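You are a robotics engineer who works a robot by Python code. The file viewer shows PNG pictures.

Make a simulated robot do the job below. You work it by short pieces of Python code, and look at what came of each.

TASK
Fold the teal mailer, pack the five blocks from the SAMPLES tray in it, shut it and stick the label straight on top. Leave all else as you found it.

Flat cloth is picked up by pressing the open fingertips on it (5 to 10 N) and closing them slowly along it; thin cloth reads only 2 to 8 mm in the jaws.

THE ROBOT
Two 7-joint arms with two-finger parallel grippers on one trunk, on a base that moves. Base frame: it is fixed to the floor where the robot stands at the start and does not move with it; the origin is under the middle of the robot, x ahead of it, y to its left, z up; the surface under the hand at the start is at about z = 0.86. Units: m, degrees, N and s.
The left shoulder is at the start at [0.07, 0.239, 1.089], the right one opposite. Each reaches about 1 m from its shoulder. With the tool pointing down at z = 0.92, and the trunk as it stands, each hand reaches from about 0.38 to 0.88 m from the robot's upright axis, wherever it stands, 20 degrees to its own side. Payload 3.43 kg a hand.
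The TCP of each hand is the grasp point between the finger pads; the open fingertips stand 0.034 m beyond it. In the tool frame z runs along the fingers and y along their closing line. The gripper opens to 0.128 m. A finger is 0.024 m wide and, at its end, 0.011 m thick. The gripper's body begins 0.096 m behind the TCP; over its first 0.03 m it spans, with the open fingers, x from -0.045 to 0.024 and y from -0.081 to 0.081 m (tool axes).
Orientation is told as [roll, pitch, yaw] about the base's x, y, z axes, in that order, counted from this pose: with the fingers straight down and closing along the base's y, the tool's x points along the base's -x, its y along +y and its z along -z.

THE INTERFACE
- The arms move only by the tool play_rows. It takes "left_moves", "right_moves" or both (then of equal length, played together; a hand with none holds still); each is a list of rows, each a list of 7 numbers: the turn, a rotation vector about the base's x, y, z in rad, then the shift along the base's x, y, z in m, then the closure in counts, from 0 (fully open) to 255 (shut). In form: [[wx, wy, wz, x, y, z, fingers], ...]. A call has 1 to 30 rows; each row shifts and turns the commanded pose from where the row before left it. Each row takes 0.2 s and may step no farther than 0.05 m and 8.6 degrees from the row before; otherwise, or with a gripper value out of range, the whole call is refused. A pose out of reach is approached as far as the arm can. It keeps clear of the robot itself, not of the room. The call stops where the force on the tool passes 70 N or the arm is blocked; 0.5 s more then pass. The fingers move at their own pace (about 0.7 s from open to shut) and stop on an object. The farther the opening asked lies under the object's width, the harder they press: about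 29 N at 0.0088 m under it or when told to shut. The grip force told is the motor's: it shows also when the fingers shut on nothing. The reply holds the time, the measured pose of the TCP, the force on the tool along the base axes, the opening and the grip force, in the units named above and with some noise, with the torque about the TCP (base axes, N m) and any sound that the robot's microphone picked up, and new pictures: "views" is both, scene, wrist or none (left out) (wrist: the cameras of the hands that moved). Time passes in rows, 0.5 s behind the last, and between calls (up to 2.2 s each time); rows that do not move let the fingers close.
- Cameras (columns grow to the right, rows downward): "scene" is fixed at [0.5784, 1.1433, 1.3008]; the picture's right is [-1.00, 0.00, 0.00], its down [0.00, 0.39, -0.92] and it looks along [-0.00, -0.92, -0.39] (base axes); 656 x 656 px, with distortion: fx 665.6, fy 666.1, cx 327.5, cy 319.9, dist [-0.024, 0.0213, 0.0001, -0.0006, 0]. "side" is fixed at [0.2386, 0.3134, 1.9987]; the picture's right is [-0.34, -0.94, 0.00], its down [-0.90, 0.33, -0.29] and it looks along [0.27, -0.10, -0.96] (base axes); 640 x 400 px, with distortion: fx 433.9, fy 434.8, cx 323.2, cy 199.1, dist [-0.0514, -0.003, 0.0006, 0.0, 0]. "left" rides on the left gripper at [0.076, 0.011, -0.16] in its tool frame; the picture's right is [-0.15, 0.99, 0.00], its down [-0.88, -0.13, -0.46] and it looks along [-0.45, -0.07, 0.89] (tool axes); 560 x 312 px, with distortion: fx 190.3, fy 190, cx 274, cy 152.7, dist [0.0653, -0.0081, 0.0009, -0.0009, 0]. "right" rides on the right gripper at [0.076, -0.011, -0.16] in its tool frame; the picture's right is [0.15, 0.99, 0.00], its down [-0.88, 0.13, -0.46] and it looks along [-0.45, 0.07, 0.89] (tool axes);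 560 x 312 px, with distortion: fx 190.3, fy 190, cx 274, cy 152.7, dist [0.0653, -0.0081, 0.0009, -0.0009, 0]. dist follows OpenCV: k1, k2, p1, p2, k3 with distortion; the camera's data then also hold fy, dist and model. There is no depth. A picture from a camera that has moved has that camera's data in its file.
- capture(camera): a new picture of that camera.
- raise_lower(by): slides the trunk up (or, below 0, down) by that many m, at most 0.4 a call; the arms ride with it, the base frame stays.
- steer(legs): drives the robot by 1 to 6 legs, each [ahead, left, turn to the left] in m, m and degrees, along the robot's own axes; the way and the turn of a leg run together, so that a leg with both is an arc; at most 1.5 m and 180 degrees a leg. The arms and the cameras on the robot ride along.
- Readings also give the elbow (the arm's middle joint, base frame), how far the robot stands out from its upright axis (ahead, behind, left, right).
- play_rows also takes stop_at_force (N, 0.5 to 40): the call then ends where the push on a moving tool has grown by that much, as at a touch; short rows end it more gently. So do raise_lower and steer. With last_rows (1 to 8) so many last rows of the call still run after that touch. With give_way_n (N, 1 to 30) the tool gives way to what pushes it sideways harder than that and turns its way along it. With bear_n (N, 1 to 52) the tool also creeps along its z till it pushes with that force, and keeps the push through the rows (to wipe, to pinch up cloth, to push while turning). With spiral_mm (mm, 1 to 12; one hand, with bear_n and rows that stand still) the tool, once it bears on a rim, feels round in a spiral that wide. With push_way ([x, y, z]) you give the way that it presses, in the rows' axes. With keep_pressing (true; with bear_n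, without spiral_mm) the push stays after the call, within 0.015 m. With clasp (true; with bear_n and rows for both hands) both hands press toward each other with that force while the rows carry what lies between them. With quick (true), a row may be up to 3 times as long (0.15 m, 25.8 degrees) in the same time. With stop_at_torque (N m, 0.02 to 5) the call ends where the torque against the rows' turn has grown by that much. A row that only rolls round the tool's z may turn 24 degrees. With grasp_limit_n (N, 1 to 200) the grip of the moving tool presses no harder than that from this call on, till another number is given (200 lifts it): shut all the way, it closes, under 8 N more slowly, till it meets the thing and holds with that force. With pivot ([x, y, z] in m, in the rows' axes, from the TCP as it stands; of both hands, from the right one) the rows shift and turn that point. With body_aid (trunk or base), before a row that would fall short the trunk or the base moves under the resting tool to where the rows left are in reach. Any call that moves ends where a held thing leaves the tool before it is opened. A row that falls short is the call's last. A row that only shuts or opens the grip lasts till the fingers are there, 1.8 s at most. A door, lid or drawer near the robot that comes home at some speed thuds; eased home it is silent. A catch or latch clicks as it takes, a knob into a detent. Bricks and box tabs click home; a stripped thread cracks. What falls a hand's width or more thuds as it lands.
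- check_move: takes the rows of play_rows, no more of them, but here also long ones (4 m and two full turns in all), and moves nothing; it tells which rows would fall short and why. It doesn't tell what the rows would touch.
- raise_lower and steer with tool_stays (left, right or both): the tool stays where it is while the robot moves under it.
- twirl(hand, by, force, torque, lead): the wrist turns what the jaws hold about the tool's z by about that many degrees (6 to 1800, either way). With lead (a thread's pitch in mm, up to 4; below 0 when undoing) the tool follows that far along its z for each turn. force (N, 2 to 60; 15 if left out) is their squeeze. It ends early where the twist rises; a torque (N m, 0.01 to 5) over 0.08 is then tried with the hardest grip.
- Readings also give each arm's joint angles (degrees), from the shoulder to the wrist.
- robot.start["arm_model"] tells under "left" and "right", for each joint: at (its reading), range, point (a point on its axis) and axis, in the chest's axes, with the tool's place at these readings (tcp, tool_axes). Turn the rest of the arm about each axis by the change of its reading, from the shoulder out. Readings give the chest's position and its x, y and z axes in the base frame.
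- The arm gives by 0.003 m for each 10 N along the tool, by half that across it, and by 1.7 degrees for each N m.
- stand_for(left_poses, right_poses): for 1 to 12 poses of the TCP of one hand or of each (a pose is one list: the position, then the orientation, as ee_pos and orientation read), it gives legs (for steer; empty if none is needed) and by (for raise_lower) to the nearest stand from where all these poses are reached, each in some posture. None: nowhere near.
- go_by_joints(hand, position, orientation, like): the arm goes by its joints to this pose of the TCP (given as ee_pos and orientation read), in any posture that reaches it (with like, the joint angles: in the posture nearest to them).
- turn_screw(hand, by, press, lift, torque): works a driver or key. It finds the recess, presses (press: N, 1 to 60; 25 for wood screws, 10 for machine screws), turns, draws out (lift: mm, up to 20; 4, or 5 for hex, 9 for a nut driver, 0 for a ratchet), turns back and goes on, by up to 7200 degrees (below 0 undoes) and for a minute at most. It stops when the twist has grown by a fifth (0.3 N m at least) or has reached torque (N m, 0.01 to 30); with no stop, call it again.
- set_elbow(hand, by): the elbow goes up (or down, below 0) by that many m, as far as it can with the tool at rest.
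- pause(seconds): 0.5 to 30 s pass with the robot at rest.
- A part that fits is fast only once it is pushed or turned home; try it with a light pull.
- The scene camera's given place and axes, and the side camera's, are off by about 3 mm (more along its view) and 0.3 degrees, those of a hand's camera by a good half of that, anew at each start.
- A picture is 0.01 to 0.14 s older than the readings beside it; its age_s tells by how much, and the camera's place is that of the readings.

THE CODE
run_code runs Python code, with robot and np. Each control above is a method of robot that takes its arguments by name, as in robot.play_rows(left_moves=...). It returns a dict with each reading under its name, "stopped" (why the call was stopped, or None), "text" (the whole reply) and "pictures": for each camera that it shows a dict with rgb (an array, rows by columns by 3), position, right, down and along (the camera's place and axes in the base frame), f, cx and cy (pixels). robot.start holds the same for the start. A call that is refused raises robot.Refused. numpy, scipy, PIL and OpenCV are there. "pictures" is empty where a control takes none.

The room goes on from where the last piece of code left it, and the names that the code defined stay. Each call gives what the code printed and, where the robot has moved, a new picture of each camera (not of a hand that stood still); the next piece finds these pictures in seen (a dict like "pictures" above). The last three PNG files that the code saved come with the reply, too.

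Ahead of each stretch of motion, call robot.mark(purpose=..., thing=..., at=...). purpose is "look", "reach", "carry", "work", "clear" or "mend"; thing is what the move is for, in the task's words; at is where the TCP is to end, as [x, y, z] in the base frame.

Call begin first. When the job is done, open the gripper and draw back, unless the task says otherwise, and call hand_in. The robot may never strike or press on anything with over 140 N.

Request:
begin()

```text
The code runs in /workdir/runs/start0.
clock: 0.0
left_ee_pos: [0.7377, 0.1246, 1.0309]
left_orientation: [0.1, 0.2, 0.0]
left_ft_force: [-0.3, 0.2, -0.6]
left_moment: [-0.01, 0.01, -0.01]
left_opening: 0.128
left_grasp_force: 0.0
left_joint angles: [93.5, 14.3, -63.2, 60.4, 78.5, -115.4, 44.3]
left_elbow: [0.4898, 0.3192, 1.1308]
right_ee_pos: [0.4654, -0.3834, 1.0599]
right_orientation: [0.0, 0.1, 0.0]
right_ft_force: [-0.4, -0.1, 0.0]
right_moment: [-0.02, 0.0, -0.01]
right_opening: 0.1281
right_grasp_force: 0.1
right_joint angles: [102.4, 65.2, -69.7, 116.4, -69.9, 115.2, -123.3]
right_elbow: [0.2695, -0.6128, 1.1456]
trunk travel left (down, up): [-0.569, 0.371]
robot x, y, heading: [0.0016, -0.0058, 0.1]
stands out: [0.796, 0.299, 0.403, 0.697]
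chest position: [0.004, -0.0014, 1.0895]
chest axes: [[1.0, 0.0, -0.0043], [0.0, 1.0, 0.0013], [0.0043, -0.0013, 1.0]]
at 0 s; pictures: scene, right, left, side
```

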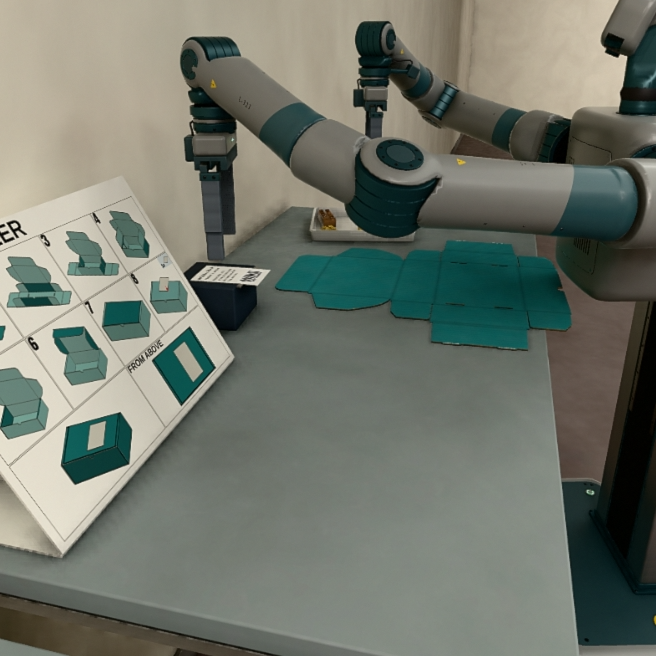

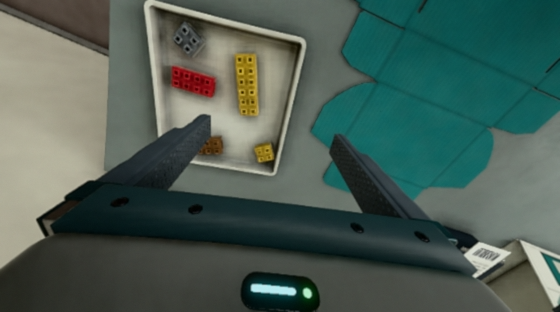

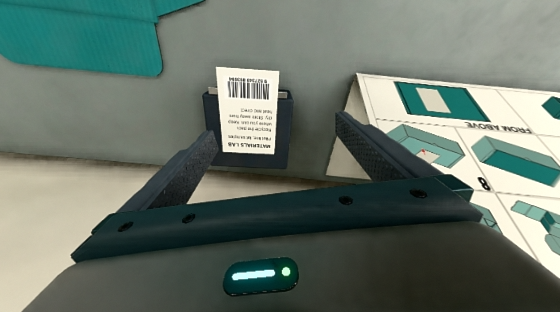

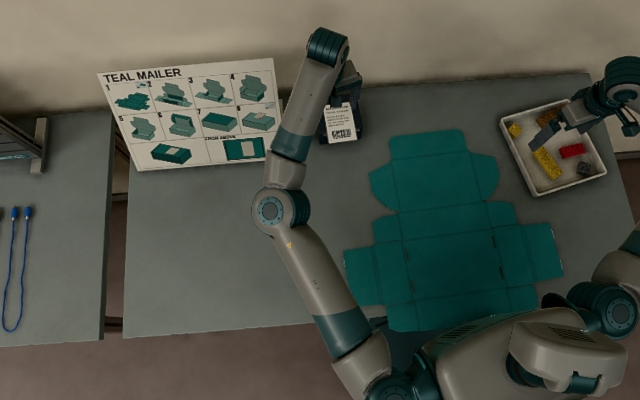

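```python
import cv2, json
from PIL import Image
print(robot.start.keys())
P=robot.start['pictures']
for k,v in P.items():
    print(k,{a:(b if a!='rgb' else b.shape) for a,b in v.items()})
print(robot.start['arm_model'])
def crop(im,box,s,name):
    x0,y0,x1,y1=box
    c=im[y0:y1,x0:x1]
    c=cv2.resize(c,None,fx=s,fy=s,interpolation=cv2.INTER_CUBIC)
    Image.fromarray(c).save(name)
crop(P['side']['rgb'],(90,50,290,180),6,'a.png')
crop(P['scene']['rgb'],(0,170,250,570),4,'b.png')
crop(P['side']['rgb'],(330,90,630,350),4,'c.png')
```

```text
dict_keys(['stopped', 'text', 'clock', 'left_ee_pos', 'left_orientation', 'left_ft_force', 'left_moment', 'left_opening', 'left_grasp_force', 'left_joint angles', 'left_elbow', 'right_ee_pos', 'right_orientation', 'right_ft_force', 'right_moment', 'right_opening', 'right_grasp_force', 'right_joint angles', 'right_elbow', 'trunk travel left (down, up)', 'robot x, y, heading', 'stands out', 'chest position', 'chest axes', 'pictures', 'arm_model'])
scene {'position': array([0.5784, 1.1433, 1.3008]), 'right': array([-1.    ,  0.0014,  0.    ]), 'down': array([ 5.000e-04,  3.870e-01, -9.221e-01]), 'along': array([-0.0013, -0.9221, -0.387 ]), 'f': 665.6, 'cx': 327.5, 'cy': 319.9, 'fy': 666.1, 'dist': array([-0.024 ,  0.0213,  0.0001, -0.0006,  0.    ]), 'model': 'radial', 'age_s': 0.049, 'rgb': (656, 656, 3)}
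right {'position': array([ 0.3897, -0.395 ,  1.2179]), 'right': array([-0.1464,  0.9892,  0.0011]), 'down': array([0.8809, 0.1298, 0.4552]), 'along': array([ 0.4502,  0.0676, -0.8903]), 'f': 190.3, 'cx': 274.0, 'cy': 152.7, 'fy': 190.0, 'dist': array([ 0.0653, -0.0081,  0.0009, -0.0009,  0.    ]), 'model': 'radial', 'age_s': 0.053, 'rgb': (312, 560, 3)}
left {'position': array([0.661 , 0.136 , 1.1907]), 'right': array([0.1465, 0.9892, 0.002 ]), 'down': array([ 0.8811, -0.1314,  0.4543]), 'along': array([ 0.4497, -0.0648, -0.8909]), 'f': 190.3, 'cx': 274.0, 'cy': 152.7, 'fy': 190.0, 'dist': array([ 0.0653, -0.0081,  0.0009, -0.0009,  0.    ]), 'model': 'radial', 'age_s': 0.037, 'rgb': (312, 560, 3)}
side {'position': array([0.2386, 0.3134, 1.9987]), 'right': array([-0.3426, -0.9395,  0.    ]), 'down': array([-0.8994,  0.328 , -0.289 ]), 'along': array([ 0.2715, -0.099 , -0.9573]), 'f': 433.9, 'cx': 323.2, 'cy': 199.1, 'fy': 434.8, 'dist': array([-0.0514, -0.003 ,  0.0006,  0.    ,  0.    ]), 'model': 'radial', 'age_s': 0.023, 'rgb': (400, 640, 3)}
{'left': {'at': [93.48, 14.29, -63.21, 60.42, 78.51, -115.44, 44.29], 'range': [[-66.0, 170.0], [-23.0, 147.0], [-147.0, 147.0], [2.0, 144.0], [-164.0, 164.0], [-115.0, 115.0], [-172.0, 172.0]], 'point': [[0.0653, 0.1647, 0.0004], [0.0653, 0.2409, 0.0003], [0.1896, 0.2726, 0.0084], [0.4858, 0.3184, 0.0423], [0.5795, 0.2715, 0.0835], [0.7267, 0.1273, 0.1831], [0.7271, 0.1272, 0.1281]], 'axis': [[0.0, -1.0, 0.0013], [-0.0649, 0.0013, 0.9979], [-0.967, -0.2468, -0.0626], [0.1689, -0.4379, -0.883], [-0.6432, 0.6299, -0.4354], [-0.6983, -0.7158, -0.0041], [-0.0075, 0.0015, 1.0]], 'slides': [False, False, False, False, False, False, False], 'tcp': [0.7285, 0.1269, -0.0529], 'tool_axes': [[-1.0, 0.0, -0.0075], [0.0, 1.0, -0.0015], [0.0075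, -0.0015, -1.0]]}, 'right': {'at': [102.39, 65.16, -69.67, 116.42, -69.95, 115.22, -123.3], 'range': [[-66.0, 170.0], [-23.0, 147.0], [-147.0, 147.0], [2.0, 144.0], [-164.0, 164.0], [-115.0, 115.0], [-172.0, 172.0]], 'point': [[0.0653, -0.1619, 0.0009], [0.0653, -0.238, 0.001], [0.118, -0.3546, 0.0129], [0.2655, -0.6139, 0.0579], [0.3416, -0.5531, 0.1144], [0.4545, -0.3798, 0.2124], [0.4549, -0.3799, 0.1574]], 'axis': [[0.0, -1.0, 0.0013], [0.2187, -0.0013, -0.9758], [0.4099, -0.9074, 0.093], [-0.5127, -0.1448, 0.8463], [0.4933, 0.7571, 0.4284], [-0.8359, 0.5488, -0.0073], [0.0076, -0.0019, -1.0]], 'slides': [False, False, False, False, False, False, False], 'tcp': [0.4563, -0.3803, -0.0235], 'tool_axes': [[-1.0, -0.0002, -0.0076], [-0.0001, 1.0, -0.0019], [0.0076, -0.0019, -1.0]]}}
at 0 s; pictures: a.png, b.png, c.png
```

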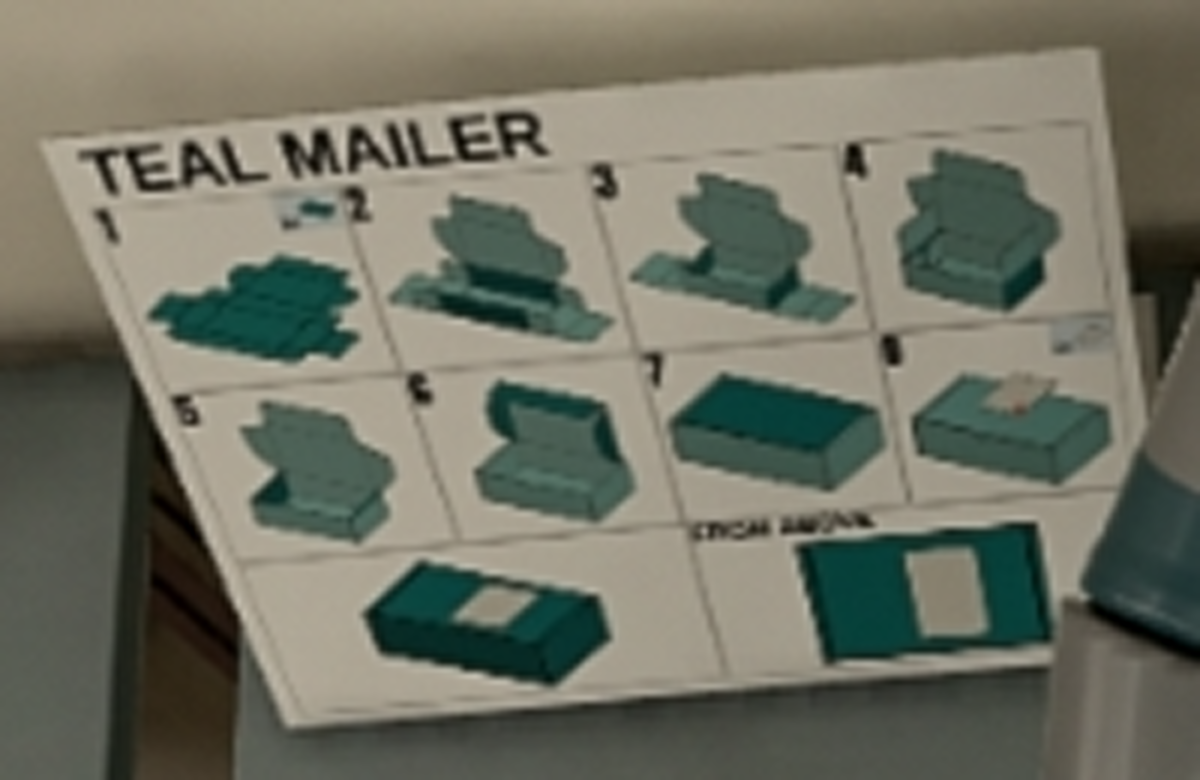

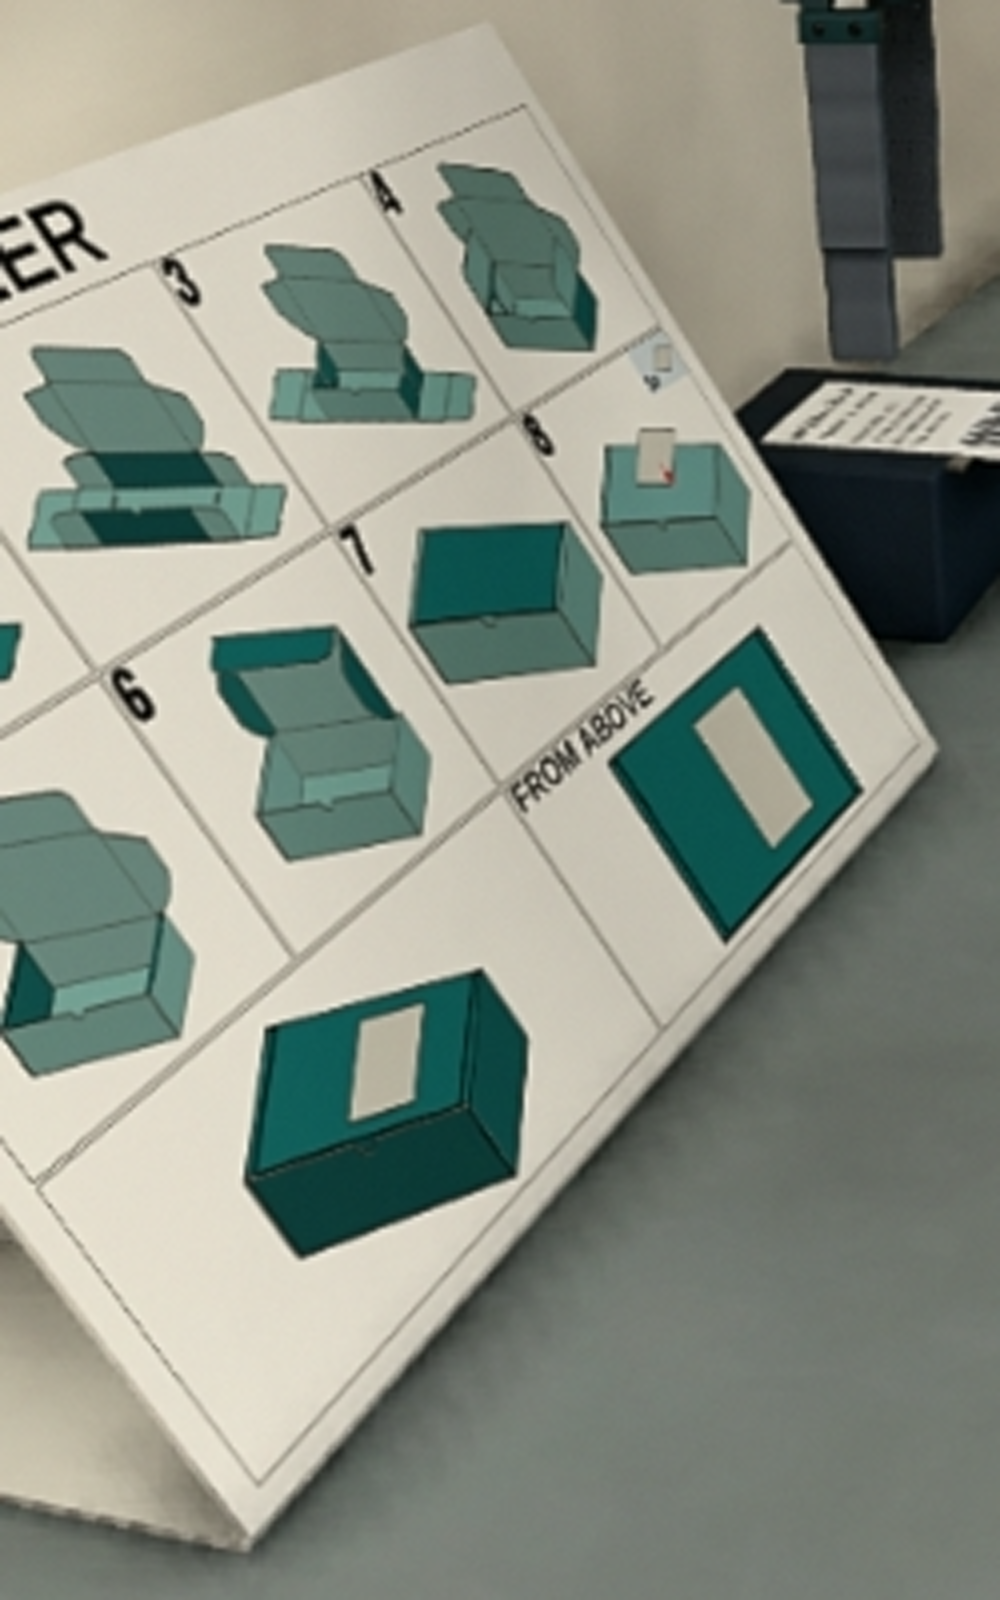

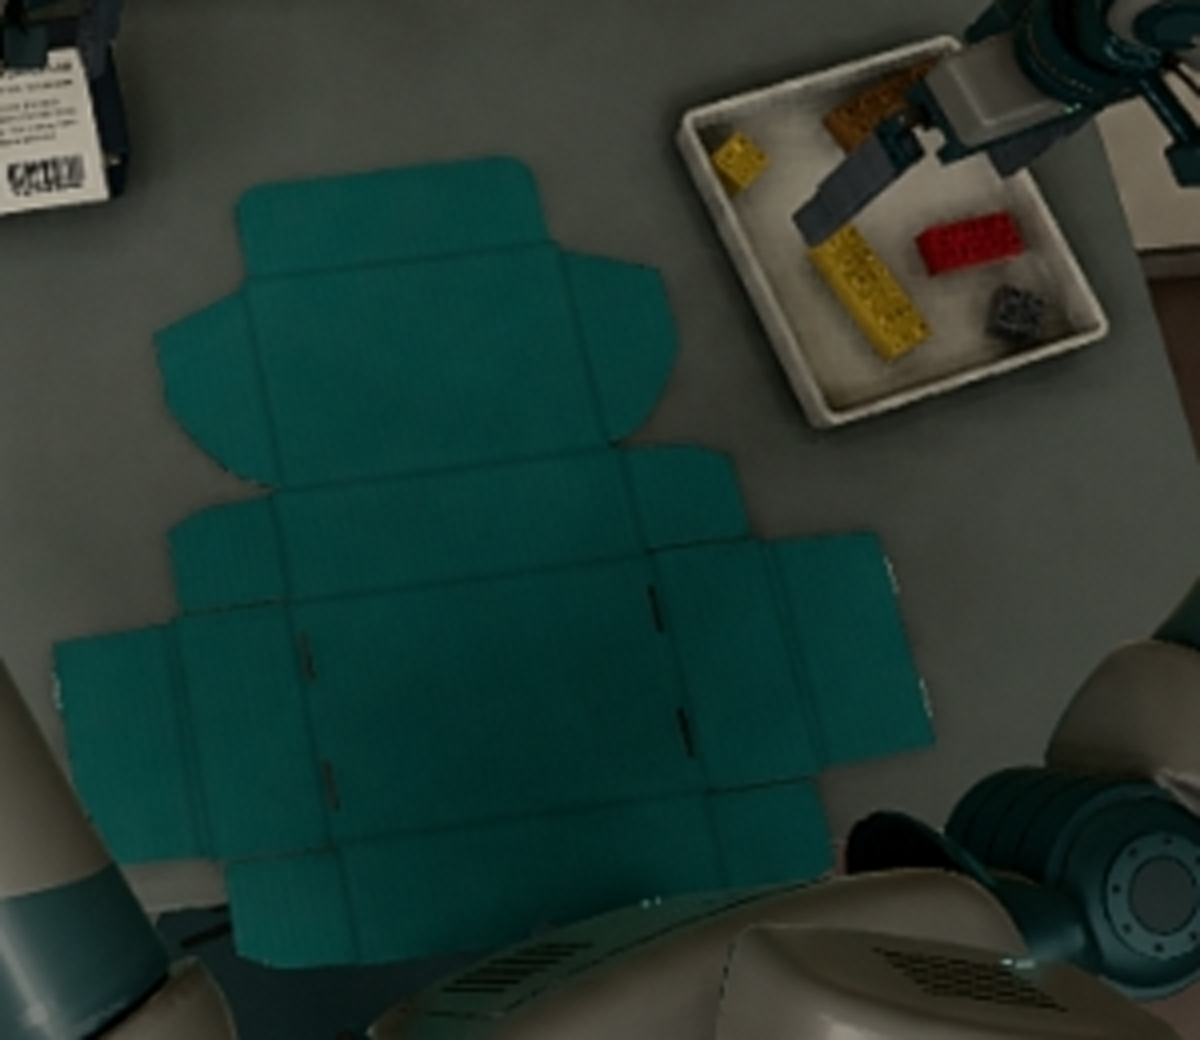

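```python
def K(c): return np.array([[c['f'],0,c['cx']],[0,c['fy'],c['cy']],[0,0,1.]])
def Rm(c): return np.array([c['right'],c['down'],c['along']])
def proj(c,pts):
    pts=np.asarray(pts,float).reshape(-1,3)
    q=(pts-c['position'])@Rm(c).T
    x=q[:,0]/q[:,2]; y=q[:,1]/q[:,2]
    k1,k2,p1,p2,k3=c['dist']
    r2=x*x+y*y
    d=1+k1*r2+k2*r2*r2+k3*r2**3
    xd=x*d+2*p1*x*y+p2*(r2+2*x*x); yd=y*d+p1*(r2+2*y*y)+2*p2*x*y
    uv=np.stack([c['f']*xd+c['cx'],c['fy']*yd+c['cy']],1)
    uv[(q[:,2]<=0.01)|(r2>4.5)]=-1e4
    return uv
def ray(c,uv):
    u=cv2.undistortPointsIter(np.array(uv,float).reshape(-1,1,2),K(c),np.array(c['dist']),None,None,(cv2.TERM_CRITERIA_COUNT|cv2.TERM_CRITERIA_EPS,100,1e-9)).reshape(-1,2)
    d=np.c_[u,np.ones(len(u))]@Rm(c)
    return d/np.linalg.norm(d,axis=1,keepdims=True)
def onz(c,uv,z):
    d=ray(c,uv); t=(z-c['position'][2])/d[:,2]
    return c['position']+d*t[:,None]
def tri(obs):
    A=np.zeros((3,3));b=np.zeros(3)
    for c,uv in obs:
        d=ray(c,[uv])[0]; M=np.eye(3)-np.outer(d,d); A+=M;b+=M@c['position']
    p=np.linalg.solve(A,b)
    res=[np.linalg.norm(np.cross(p-c['position'],ray(c,[uv])[0])) for c,uv in obs]
    return p,res
def cap(name,n=1):
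    ims=[]
    for i in range(n):
        r=robot.capture(camera=name)
        c=r['pictures'][name] if 'pictures' in r else r
        ims.append(c['rgb'].astype(float))
    c=dict(c); c['rgb']=np.clip(np.mean(ims,0),0,255).astype(np.uint8); c['fl']=np.mean(ims,0)
    return c
def rect(c,x0,x1,y0,y1,z,res=0.0005,gain=1.0,grid=0.05):
    # image: up = +x, left = +y
    xs=np.arange(x1,x0,-res); ys=np.arange(y1,y0,-res)
    X,Y=np.meshgrid(xs,ys,indexing='ij')
    uv=proj(c,np.stack([X.ravel(),Y.ravel(),np.full(X.size,z)],1)).reshape(X.shape+(2,)).astype(np.float32)
    src=c.get('fl',c['rgb']).astype(np.float32)
    im=np.clip(cv2.remap(src,uv[...,0],uv[...,1],cv2.INTER_CUBIC)*gain,0,255).astype(np.uint8)
    im=np.ascontiguousarray(im)
    if grid:
        for x in np.arange(np.ceil(x0/grid)*grid,x1,grid):
            r=int(round((x1-x)/res)); cv2.line(im,(0,r),(12,r),(255,255,0),1); cv2.putText(im,'%.2f'%x,(14,r+4),0,0.4,(255,255,0),1)
            for y in np.arange(np.ceil(y0/grid)*grid,y1,grid):
                cc=int(round((y1-y)/res)); cv2.drawMarker(im,(cc,r),(255,255,0),cv2.MARKER_CROSS,5,1)
        for y in np.arange(np.ceil(y0/grid)*grid,y1,grid):
            cc=int(round((y1-y)/res)); cv2.putText(im,'%.2f'%y,(cc-15,12),0,0.4,(255,255,0),1)
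    return im
def save(im,n): Image.fromarray(im).save(n)
C0={k:cap(k,8) for k in ['scene','side','left','right']}
save(rect(C0['side'],0.15,0.80,-0.50,0.25,0.86,0.0006,1.8),'a.png')
save(rect(C0['scene'],0.15,0.80,-0.50,0.25,0.86,0.0006,1.5),'b.png')
save(rect(C0['right'],0.15,0.80,-0.50,0.25,0.86,0.0006,1.5),'c.png')
```

```text
at 0 s; pictures: a.png, b.png, c.png
```

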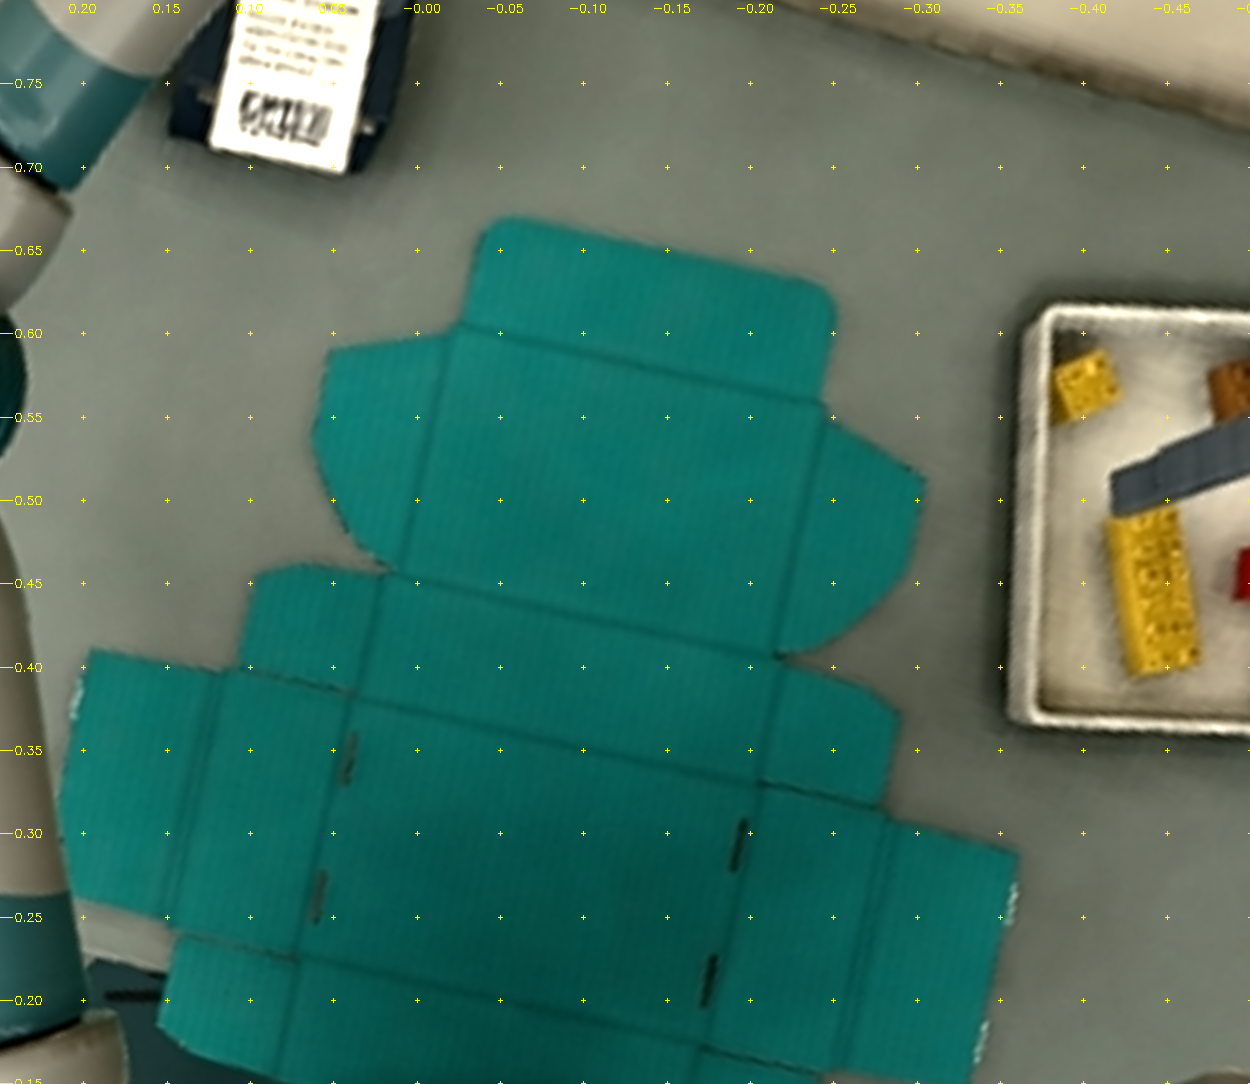

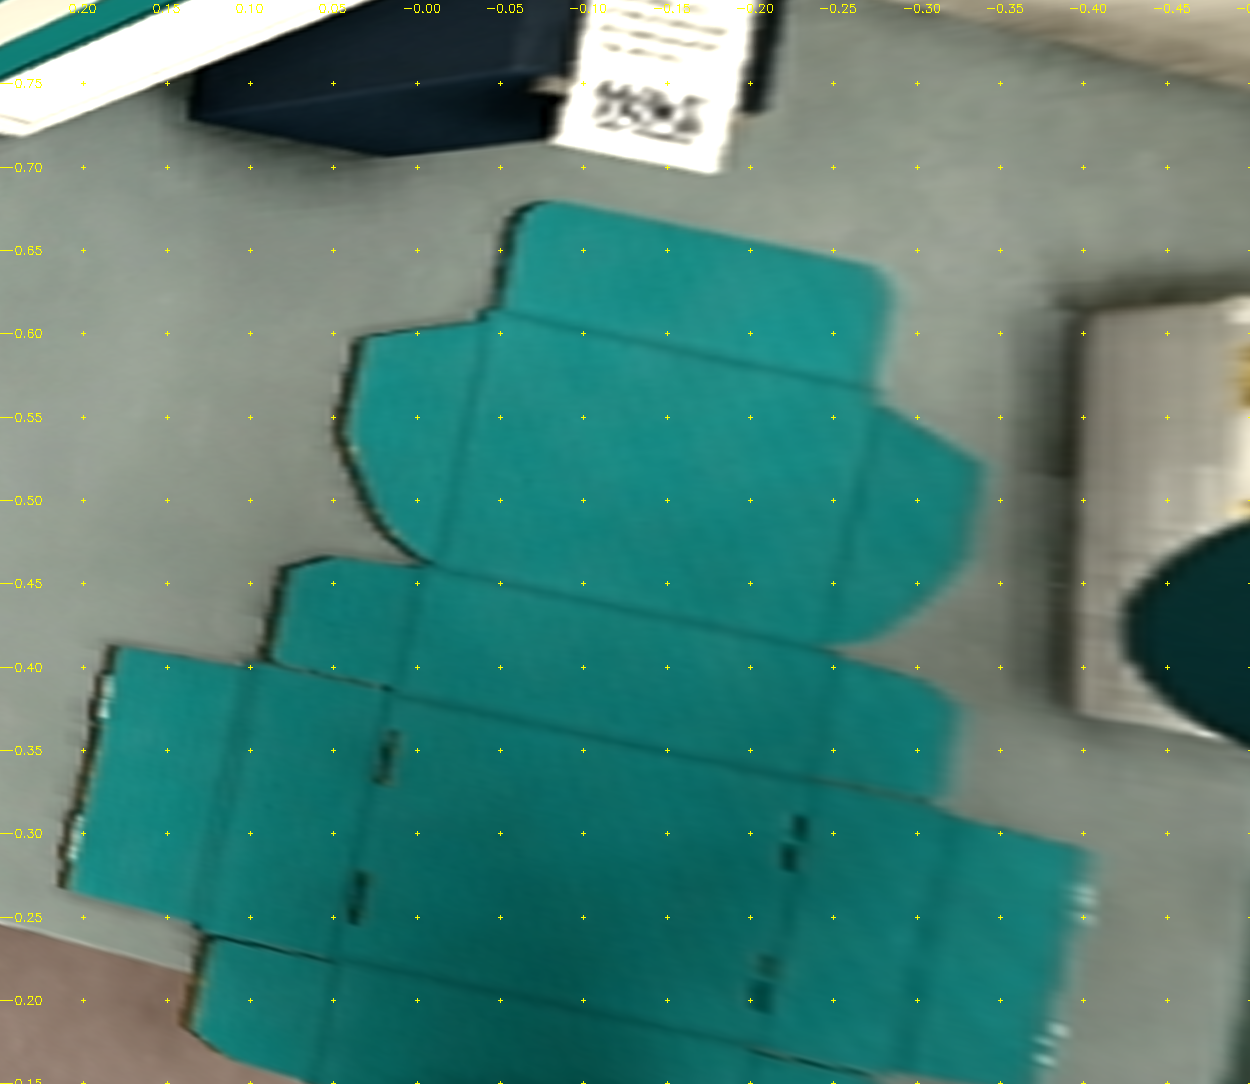

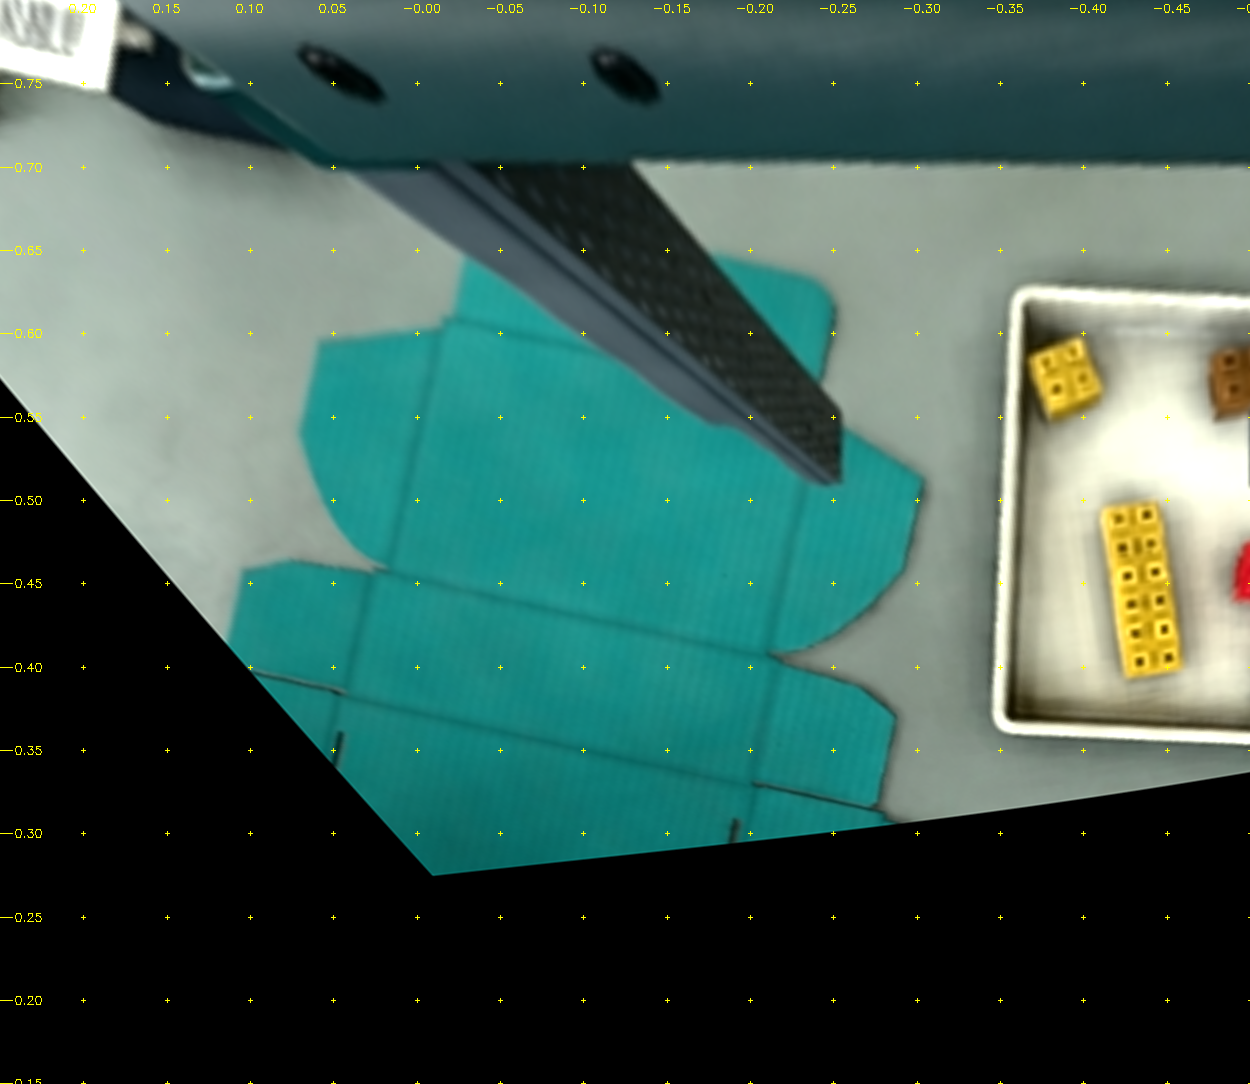

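```python
def r2w(px,py,x1=0.80,y1=0.25,res=0.0006,z=0.86): return np.array([x1-py*res,y1-px*res,z])
obs={'lid_hinge_R':{'side':(778,656),'scene':(836,652),'right':(773,657)},
'lid_hinge_L':{'side':(401,573),'scene':(441,567),'right':(388,571)},
'base_back_R':{'side':(761,782),'scene':(808,779),'right':(753,783)},
'base_back_L':{'side':(356,693),'scene':(391,689),'right':(343,692)},
'wingL':{'side':(329,351),'scene':(362,339),'right':(319,342)},
'wingR':{'side':(927,479),'scene':(985,466),'right':(923,481)}}
for n,o in obs.items():
    p,res=tri([(C0[k],proj(C0[k],r2w(*v))[0]) for k,v in o.items()])
    p2,res2=tri([(C0[k],proj(C0[k],r2w(*v))[0]) for k,v in o.items() if k!='scene'])
    print(n,p.round(4),np.round(res,4),p2.round(4))
def rectF(c,O,ang,u0,u1,v0,v1,z,res=0.0005,gain=1.0,grid=0.05):
    a=np.radians(ang); U=np.array([np.cos(a),np.sin(a)]); V=np.array([-np.sin(a),np.cos(a)])
    us=np.arange(u1,u0,-res); vs=np.arange(v1,v0,-res)
    A,B=np.meshgrid(us,vs,indexing='ij')
    X=O[0]+A*U[0]+B*V[0]; Y=O[1]+A*U[1]+B*V[1]
    uv=proj(c,np.stack([X.ravel(),Y.ravel(),np.full(X.size,z)],1)).reshape(X.shape+(2,)).astype(np.float32)
    src=c.get('fl',c['rgb']).astype(np.float32)
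    im=np.ascontiguousarray(np.clip(cv2.remap(src,uv[...,0],uv[...,1],cv2.INTER_CUBIC)*gain,0,255).astype(np.uint8))
    if grid:
        for x in np.arange(np.ceil(u0/grid)*grid,u1,grid):
            r=int(round((u1-x)/res)); cv2.putText(im,'%.2f'%x,(2,r+4),0,0.4,(255,255,0),1)
            for y in np.arange(np.ceil(v0/grid)*grid,v1,grid):
                cc=int(round((v1-y)/res)); cv2.drawMarker(im,(cc,r),(255,255,0),cv2.MARKER_CROSS,5,1)
        for y in np.arange(np.ceil(v0/grid)*grid,v1,grid):
            cc=int(round((v1-y)/res)); cv2.putText(im,'%.2f'%y,(cc-15,12),0,0.4,(255,255,0),1)
    return im
O=np.array([0.278,-0.0655]); ang=-12.3
save(rectF(C0['side'],O,ang,-0.20,0.42,-0.32,0.32,0.867,0.0005,2.0),'a.png')
save(rectF(C0['scene'],O,ang,-0.20,0.42,-0.32,0.32,0.867,0.0005,1.6),'b.png')
save(rectF(C0['right'],O,ang,-0.20,0.42,-0.32,0.32,0.867,0.0005,1.5),'c.png')
```

```text
lid_hinge_R [ 0.4079 -0.2163  0.8683] [0.004  0.0057 0.0029] [ 0.4058 -0.2154  0.8632]
lid_hinge_L [0.4578 0.0098 0.8674] [0.0032 0.0048 0.0018] [0.4558 0.0108 0.8655]
base_back_R [ 0.3331 -0.2053  0.8679] [0.0036 0.0048 0.0018] [ 0.3307 -0.2044  0.8647]
base_back_L [0.3861 0.0365 0.8668] [0.0031 0.0042 0.0013] [0.3842 0.0377 0.8652]
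wingL [0.5921 0.0525 0.8656] [0.0044 0.0047 0.0006] [0.5903 0.053  0.864 ]
wingR [ 0.5142 -0.3048  0.8671] [0.0037 0.0083 0.0049] [ 0.5112 -0.3045  0.8628]
at 0 s; pictures: a.png, b.png, c.png
```

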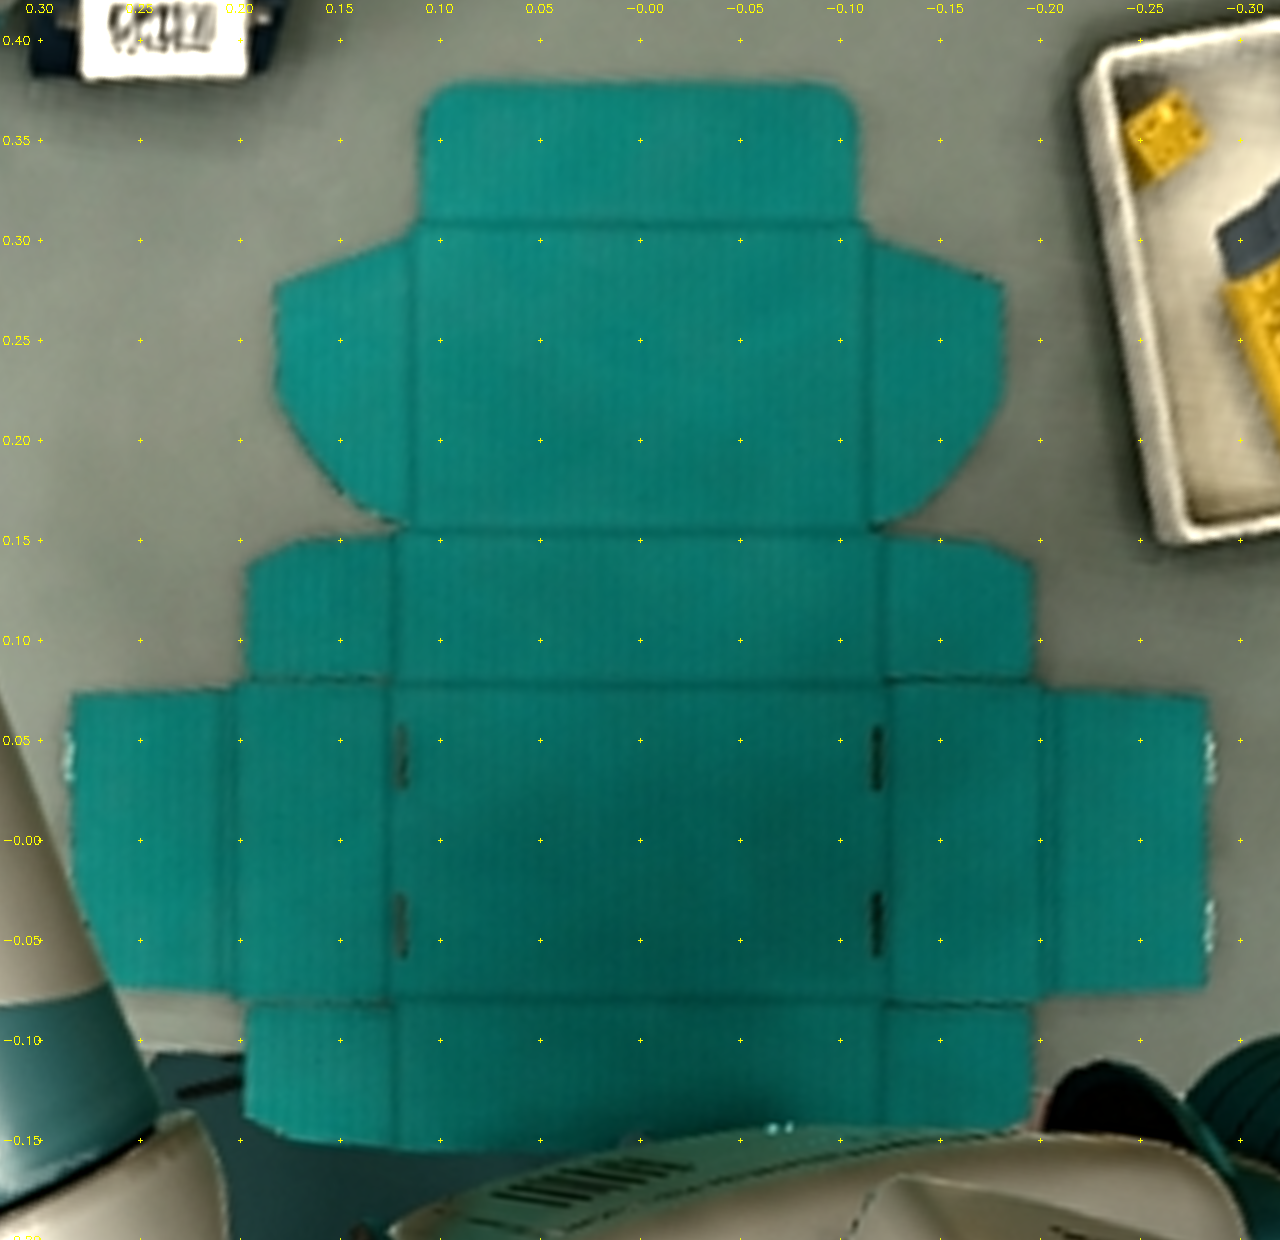

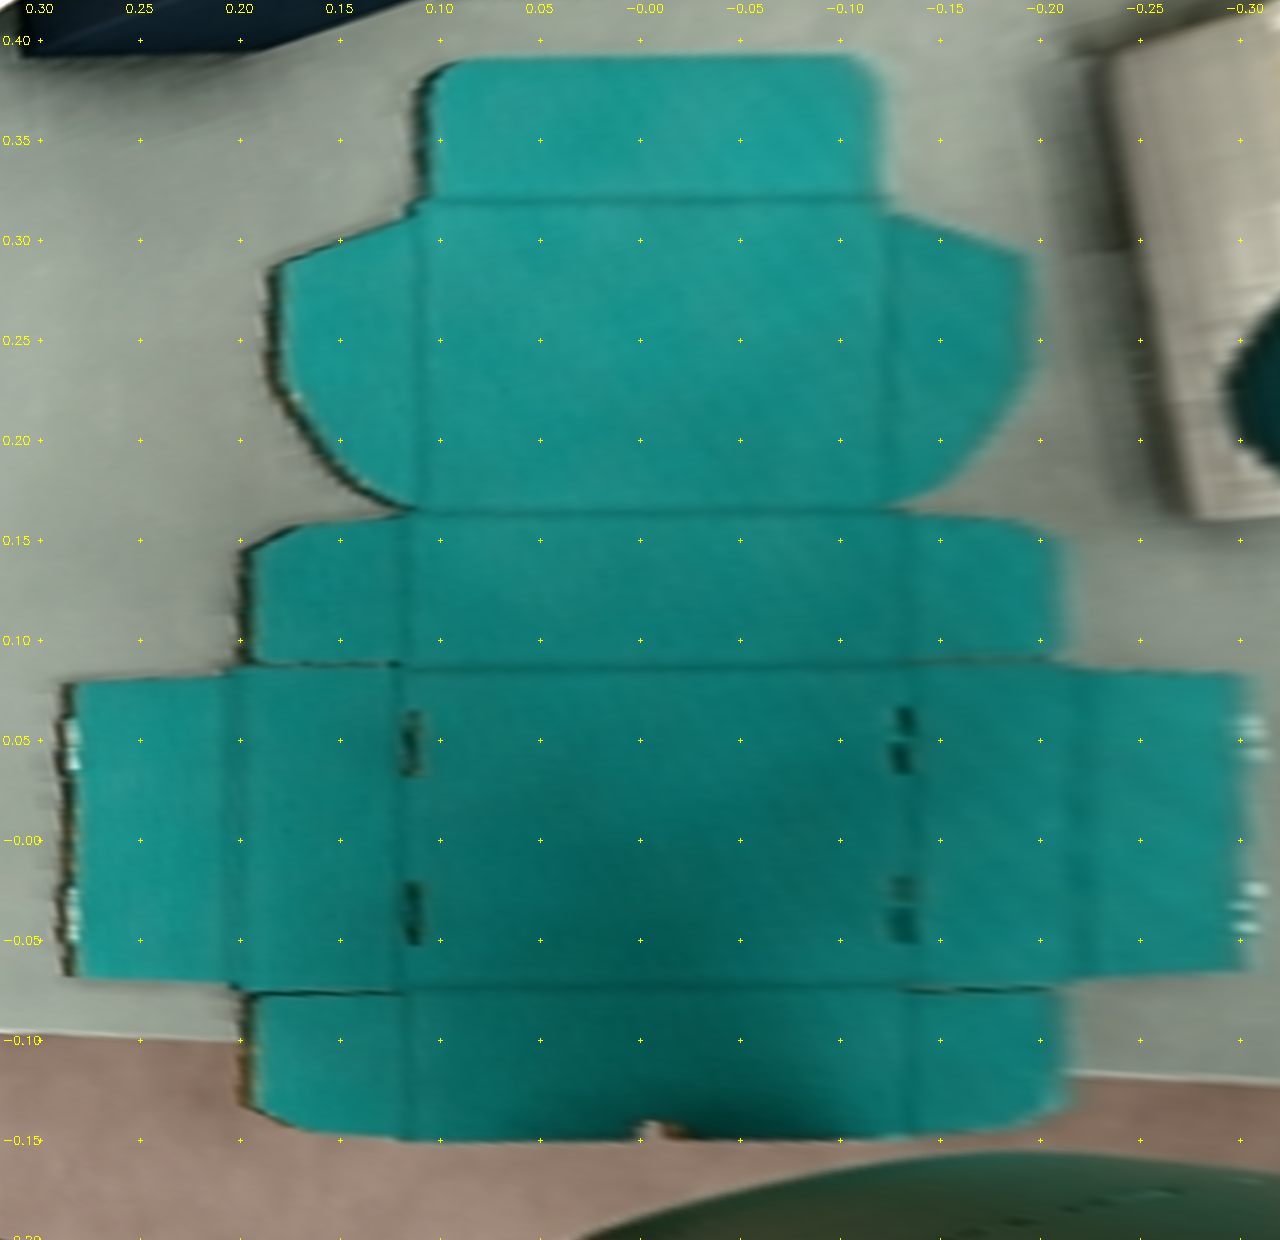

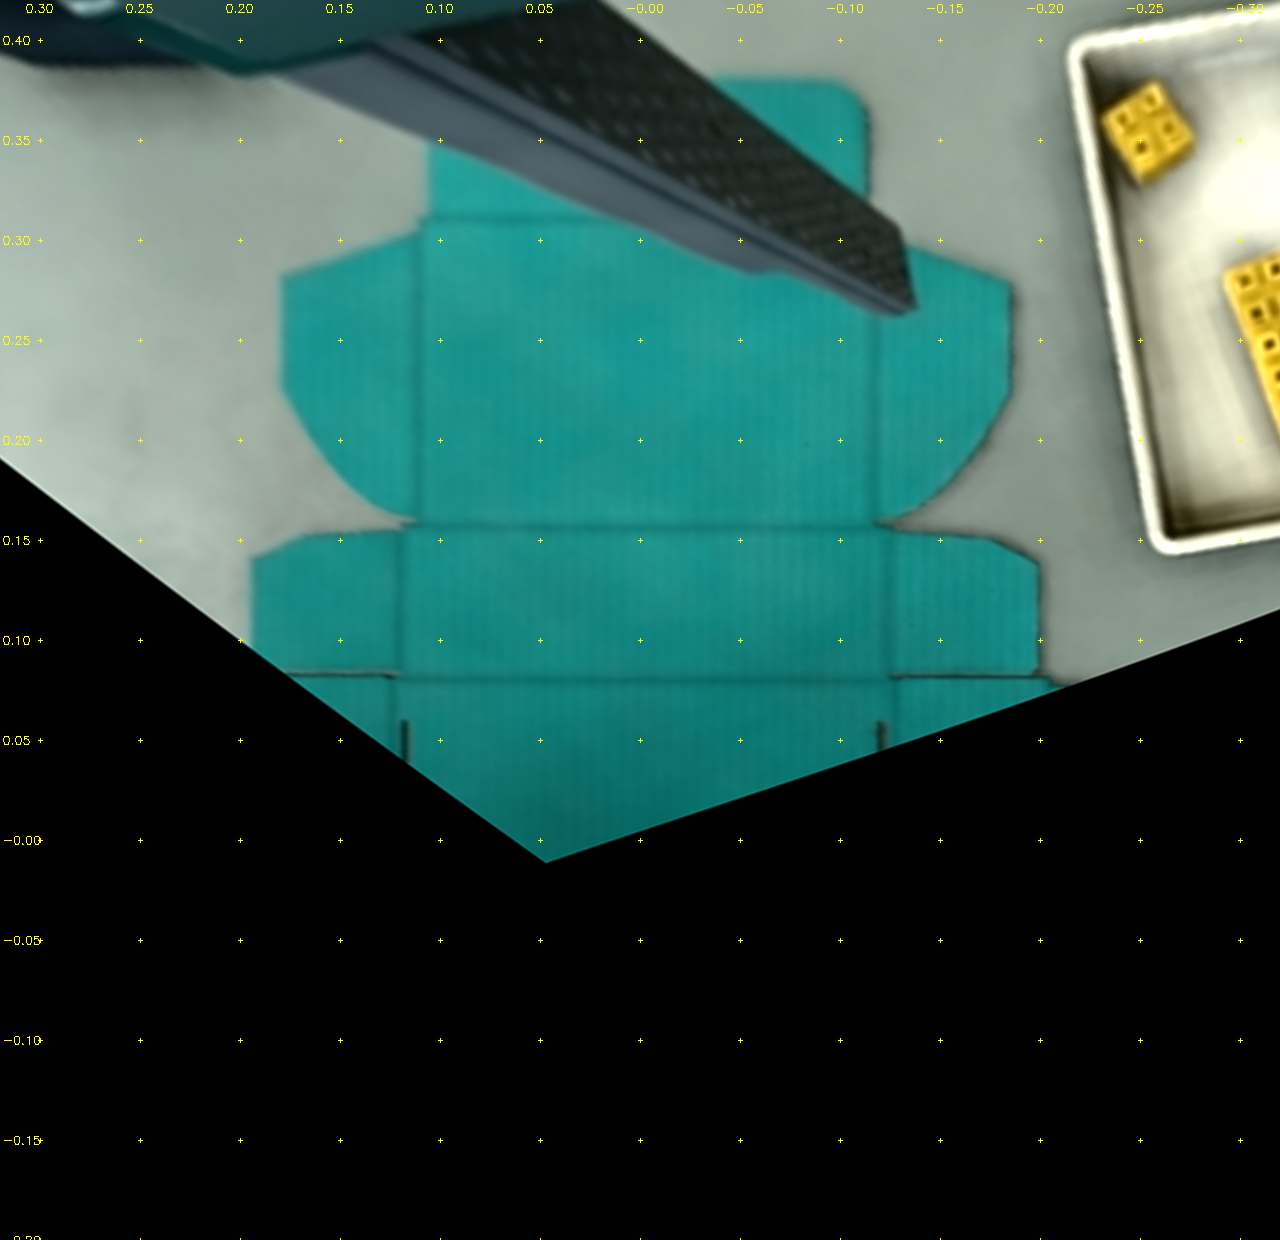

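```python
crop(C0['left']['rgb'],(150,40,390,220),5,'a.png')
crop(C0['scene']['rgb'],(160,90,440,350),4,'b.png')
crop(C0['right']['rgb'],(120,0,420,220),4,'c.png')
from scipy.spatial.transform import Rotation as Ro
from scipy.optimize import least_squares
AM=robot.start['arm_model']
def fk(h,q,pts=False):
    m=AM[h]; R=np.eye(3); t=np.zeros(3); PP=[]; AX=[]
    for i in range(7):
        a=np.array(m['axis'][i]); a=a/np.linalg.norm(a); p=np.array(m['point'][i])
        PP.append(R@p+t); AX.append(R@a)
        Ri=Ro.from_rotvec(a*np.radians(q[i]-m['at'][i])).as_matrix()
        t=R@(p-Ri@p)+t; R=R@Ri
    T=np.array(m['tool_axes']).T
    if pts: return R@np.array(m['tcp'])+t, R@T, PP, AX
    return R@np.array(m['tcp'])+t, R@T
for h in ['left','right']:
    p,R,PP,AX=fk(h,[0]*7,True); print(h,p.round(3),R.round(2)); print(np.round(PP,3)); print(np.round(AX,2))
print(robot.check_move(left_moves=[[0,0,0,-0.2,0,0,0]]))
```

```text
left [ 0.069  0.239 -1.001] [[-1. -0.  0.]
 [-0.  1. -0.]
 [-0. -0. -1.]]
[[ 0.065  0.165  0.   ]
 [ 0.065  0.241  0.   ]
 [ 0.066  0.241 -0.128]
 [ 0.1    0.24  -0.428]
 [ 0.068  0.24  -0.536]
 [ 0.068  0.24  -0.765]
 [ 0.069  0.24  -0.82 ]]
[[ 0. -1.  0.]
 [ 1.  0.  0.]
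 [-0.  0.  1.]
 [-0. -1.  0.]
 [-0.  0.  1.]
 [ 0. -1.  0.]
 [-0.  0.  1.]]
right [ 0.069 -0.239 -1.   ] [[-1.  0.  0.]
 [ 0.  1. -0.]
 [-0. -0. -1.]]
[[ 0.065 -0.162  0.001]
 [ 0.065 -0.238  0.001]
 [ 0.066 -0.238 -0.128]
 [ 0.1   -0.239 -0.427]
 [ 0.067 -0.239 -0.535]
 [ 0.068 -0.239 -0.764]
 [ 0.069 -0.239 -0.819]]
[[ 0. -1.  0.]
 [-1. -0. -0.]
 [ 0. -0. -1.]
 [ 0. -1.  0.]
 [ 0. -0. -1.]
 [ 0. -1.  0.]
 [ 0. -0. -1.]]
{'stopped': None, 'text': 'every row is in reach', 'every row is in reach': '', 'pictures': {}}
at 0 s; pictures: scene, side, a.png, b.png, c.png
```

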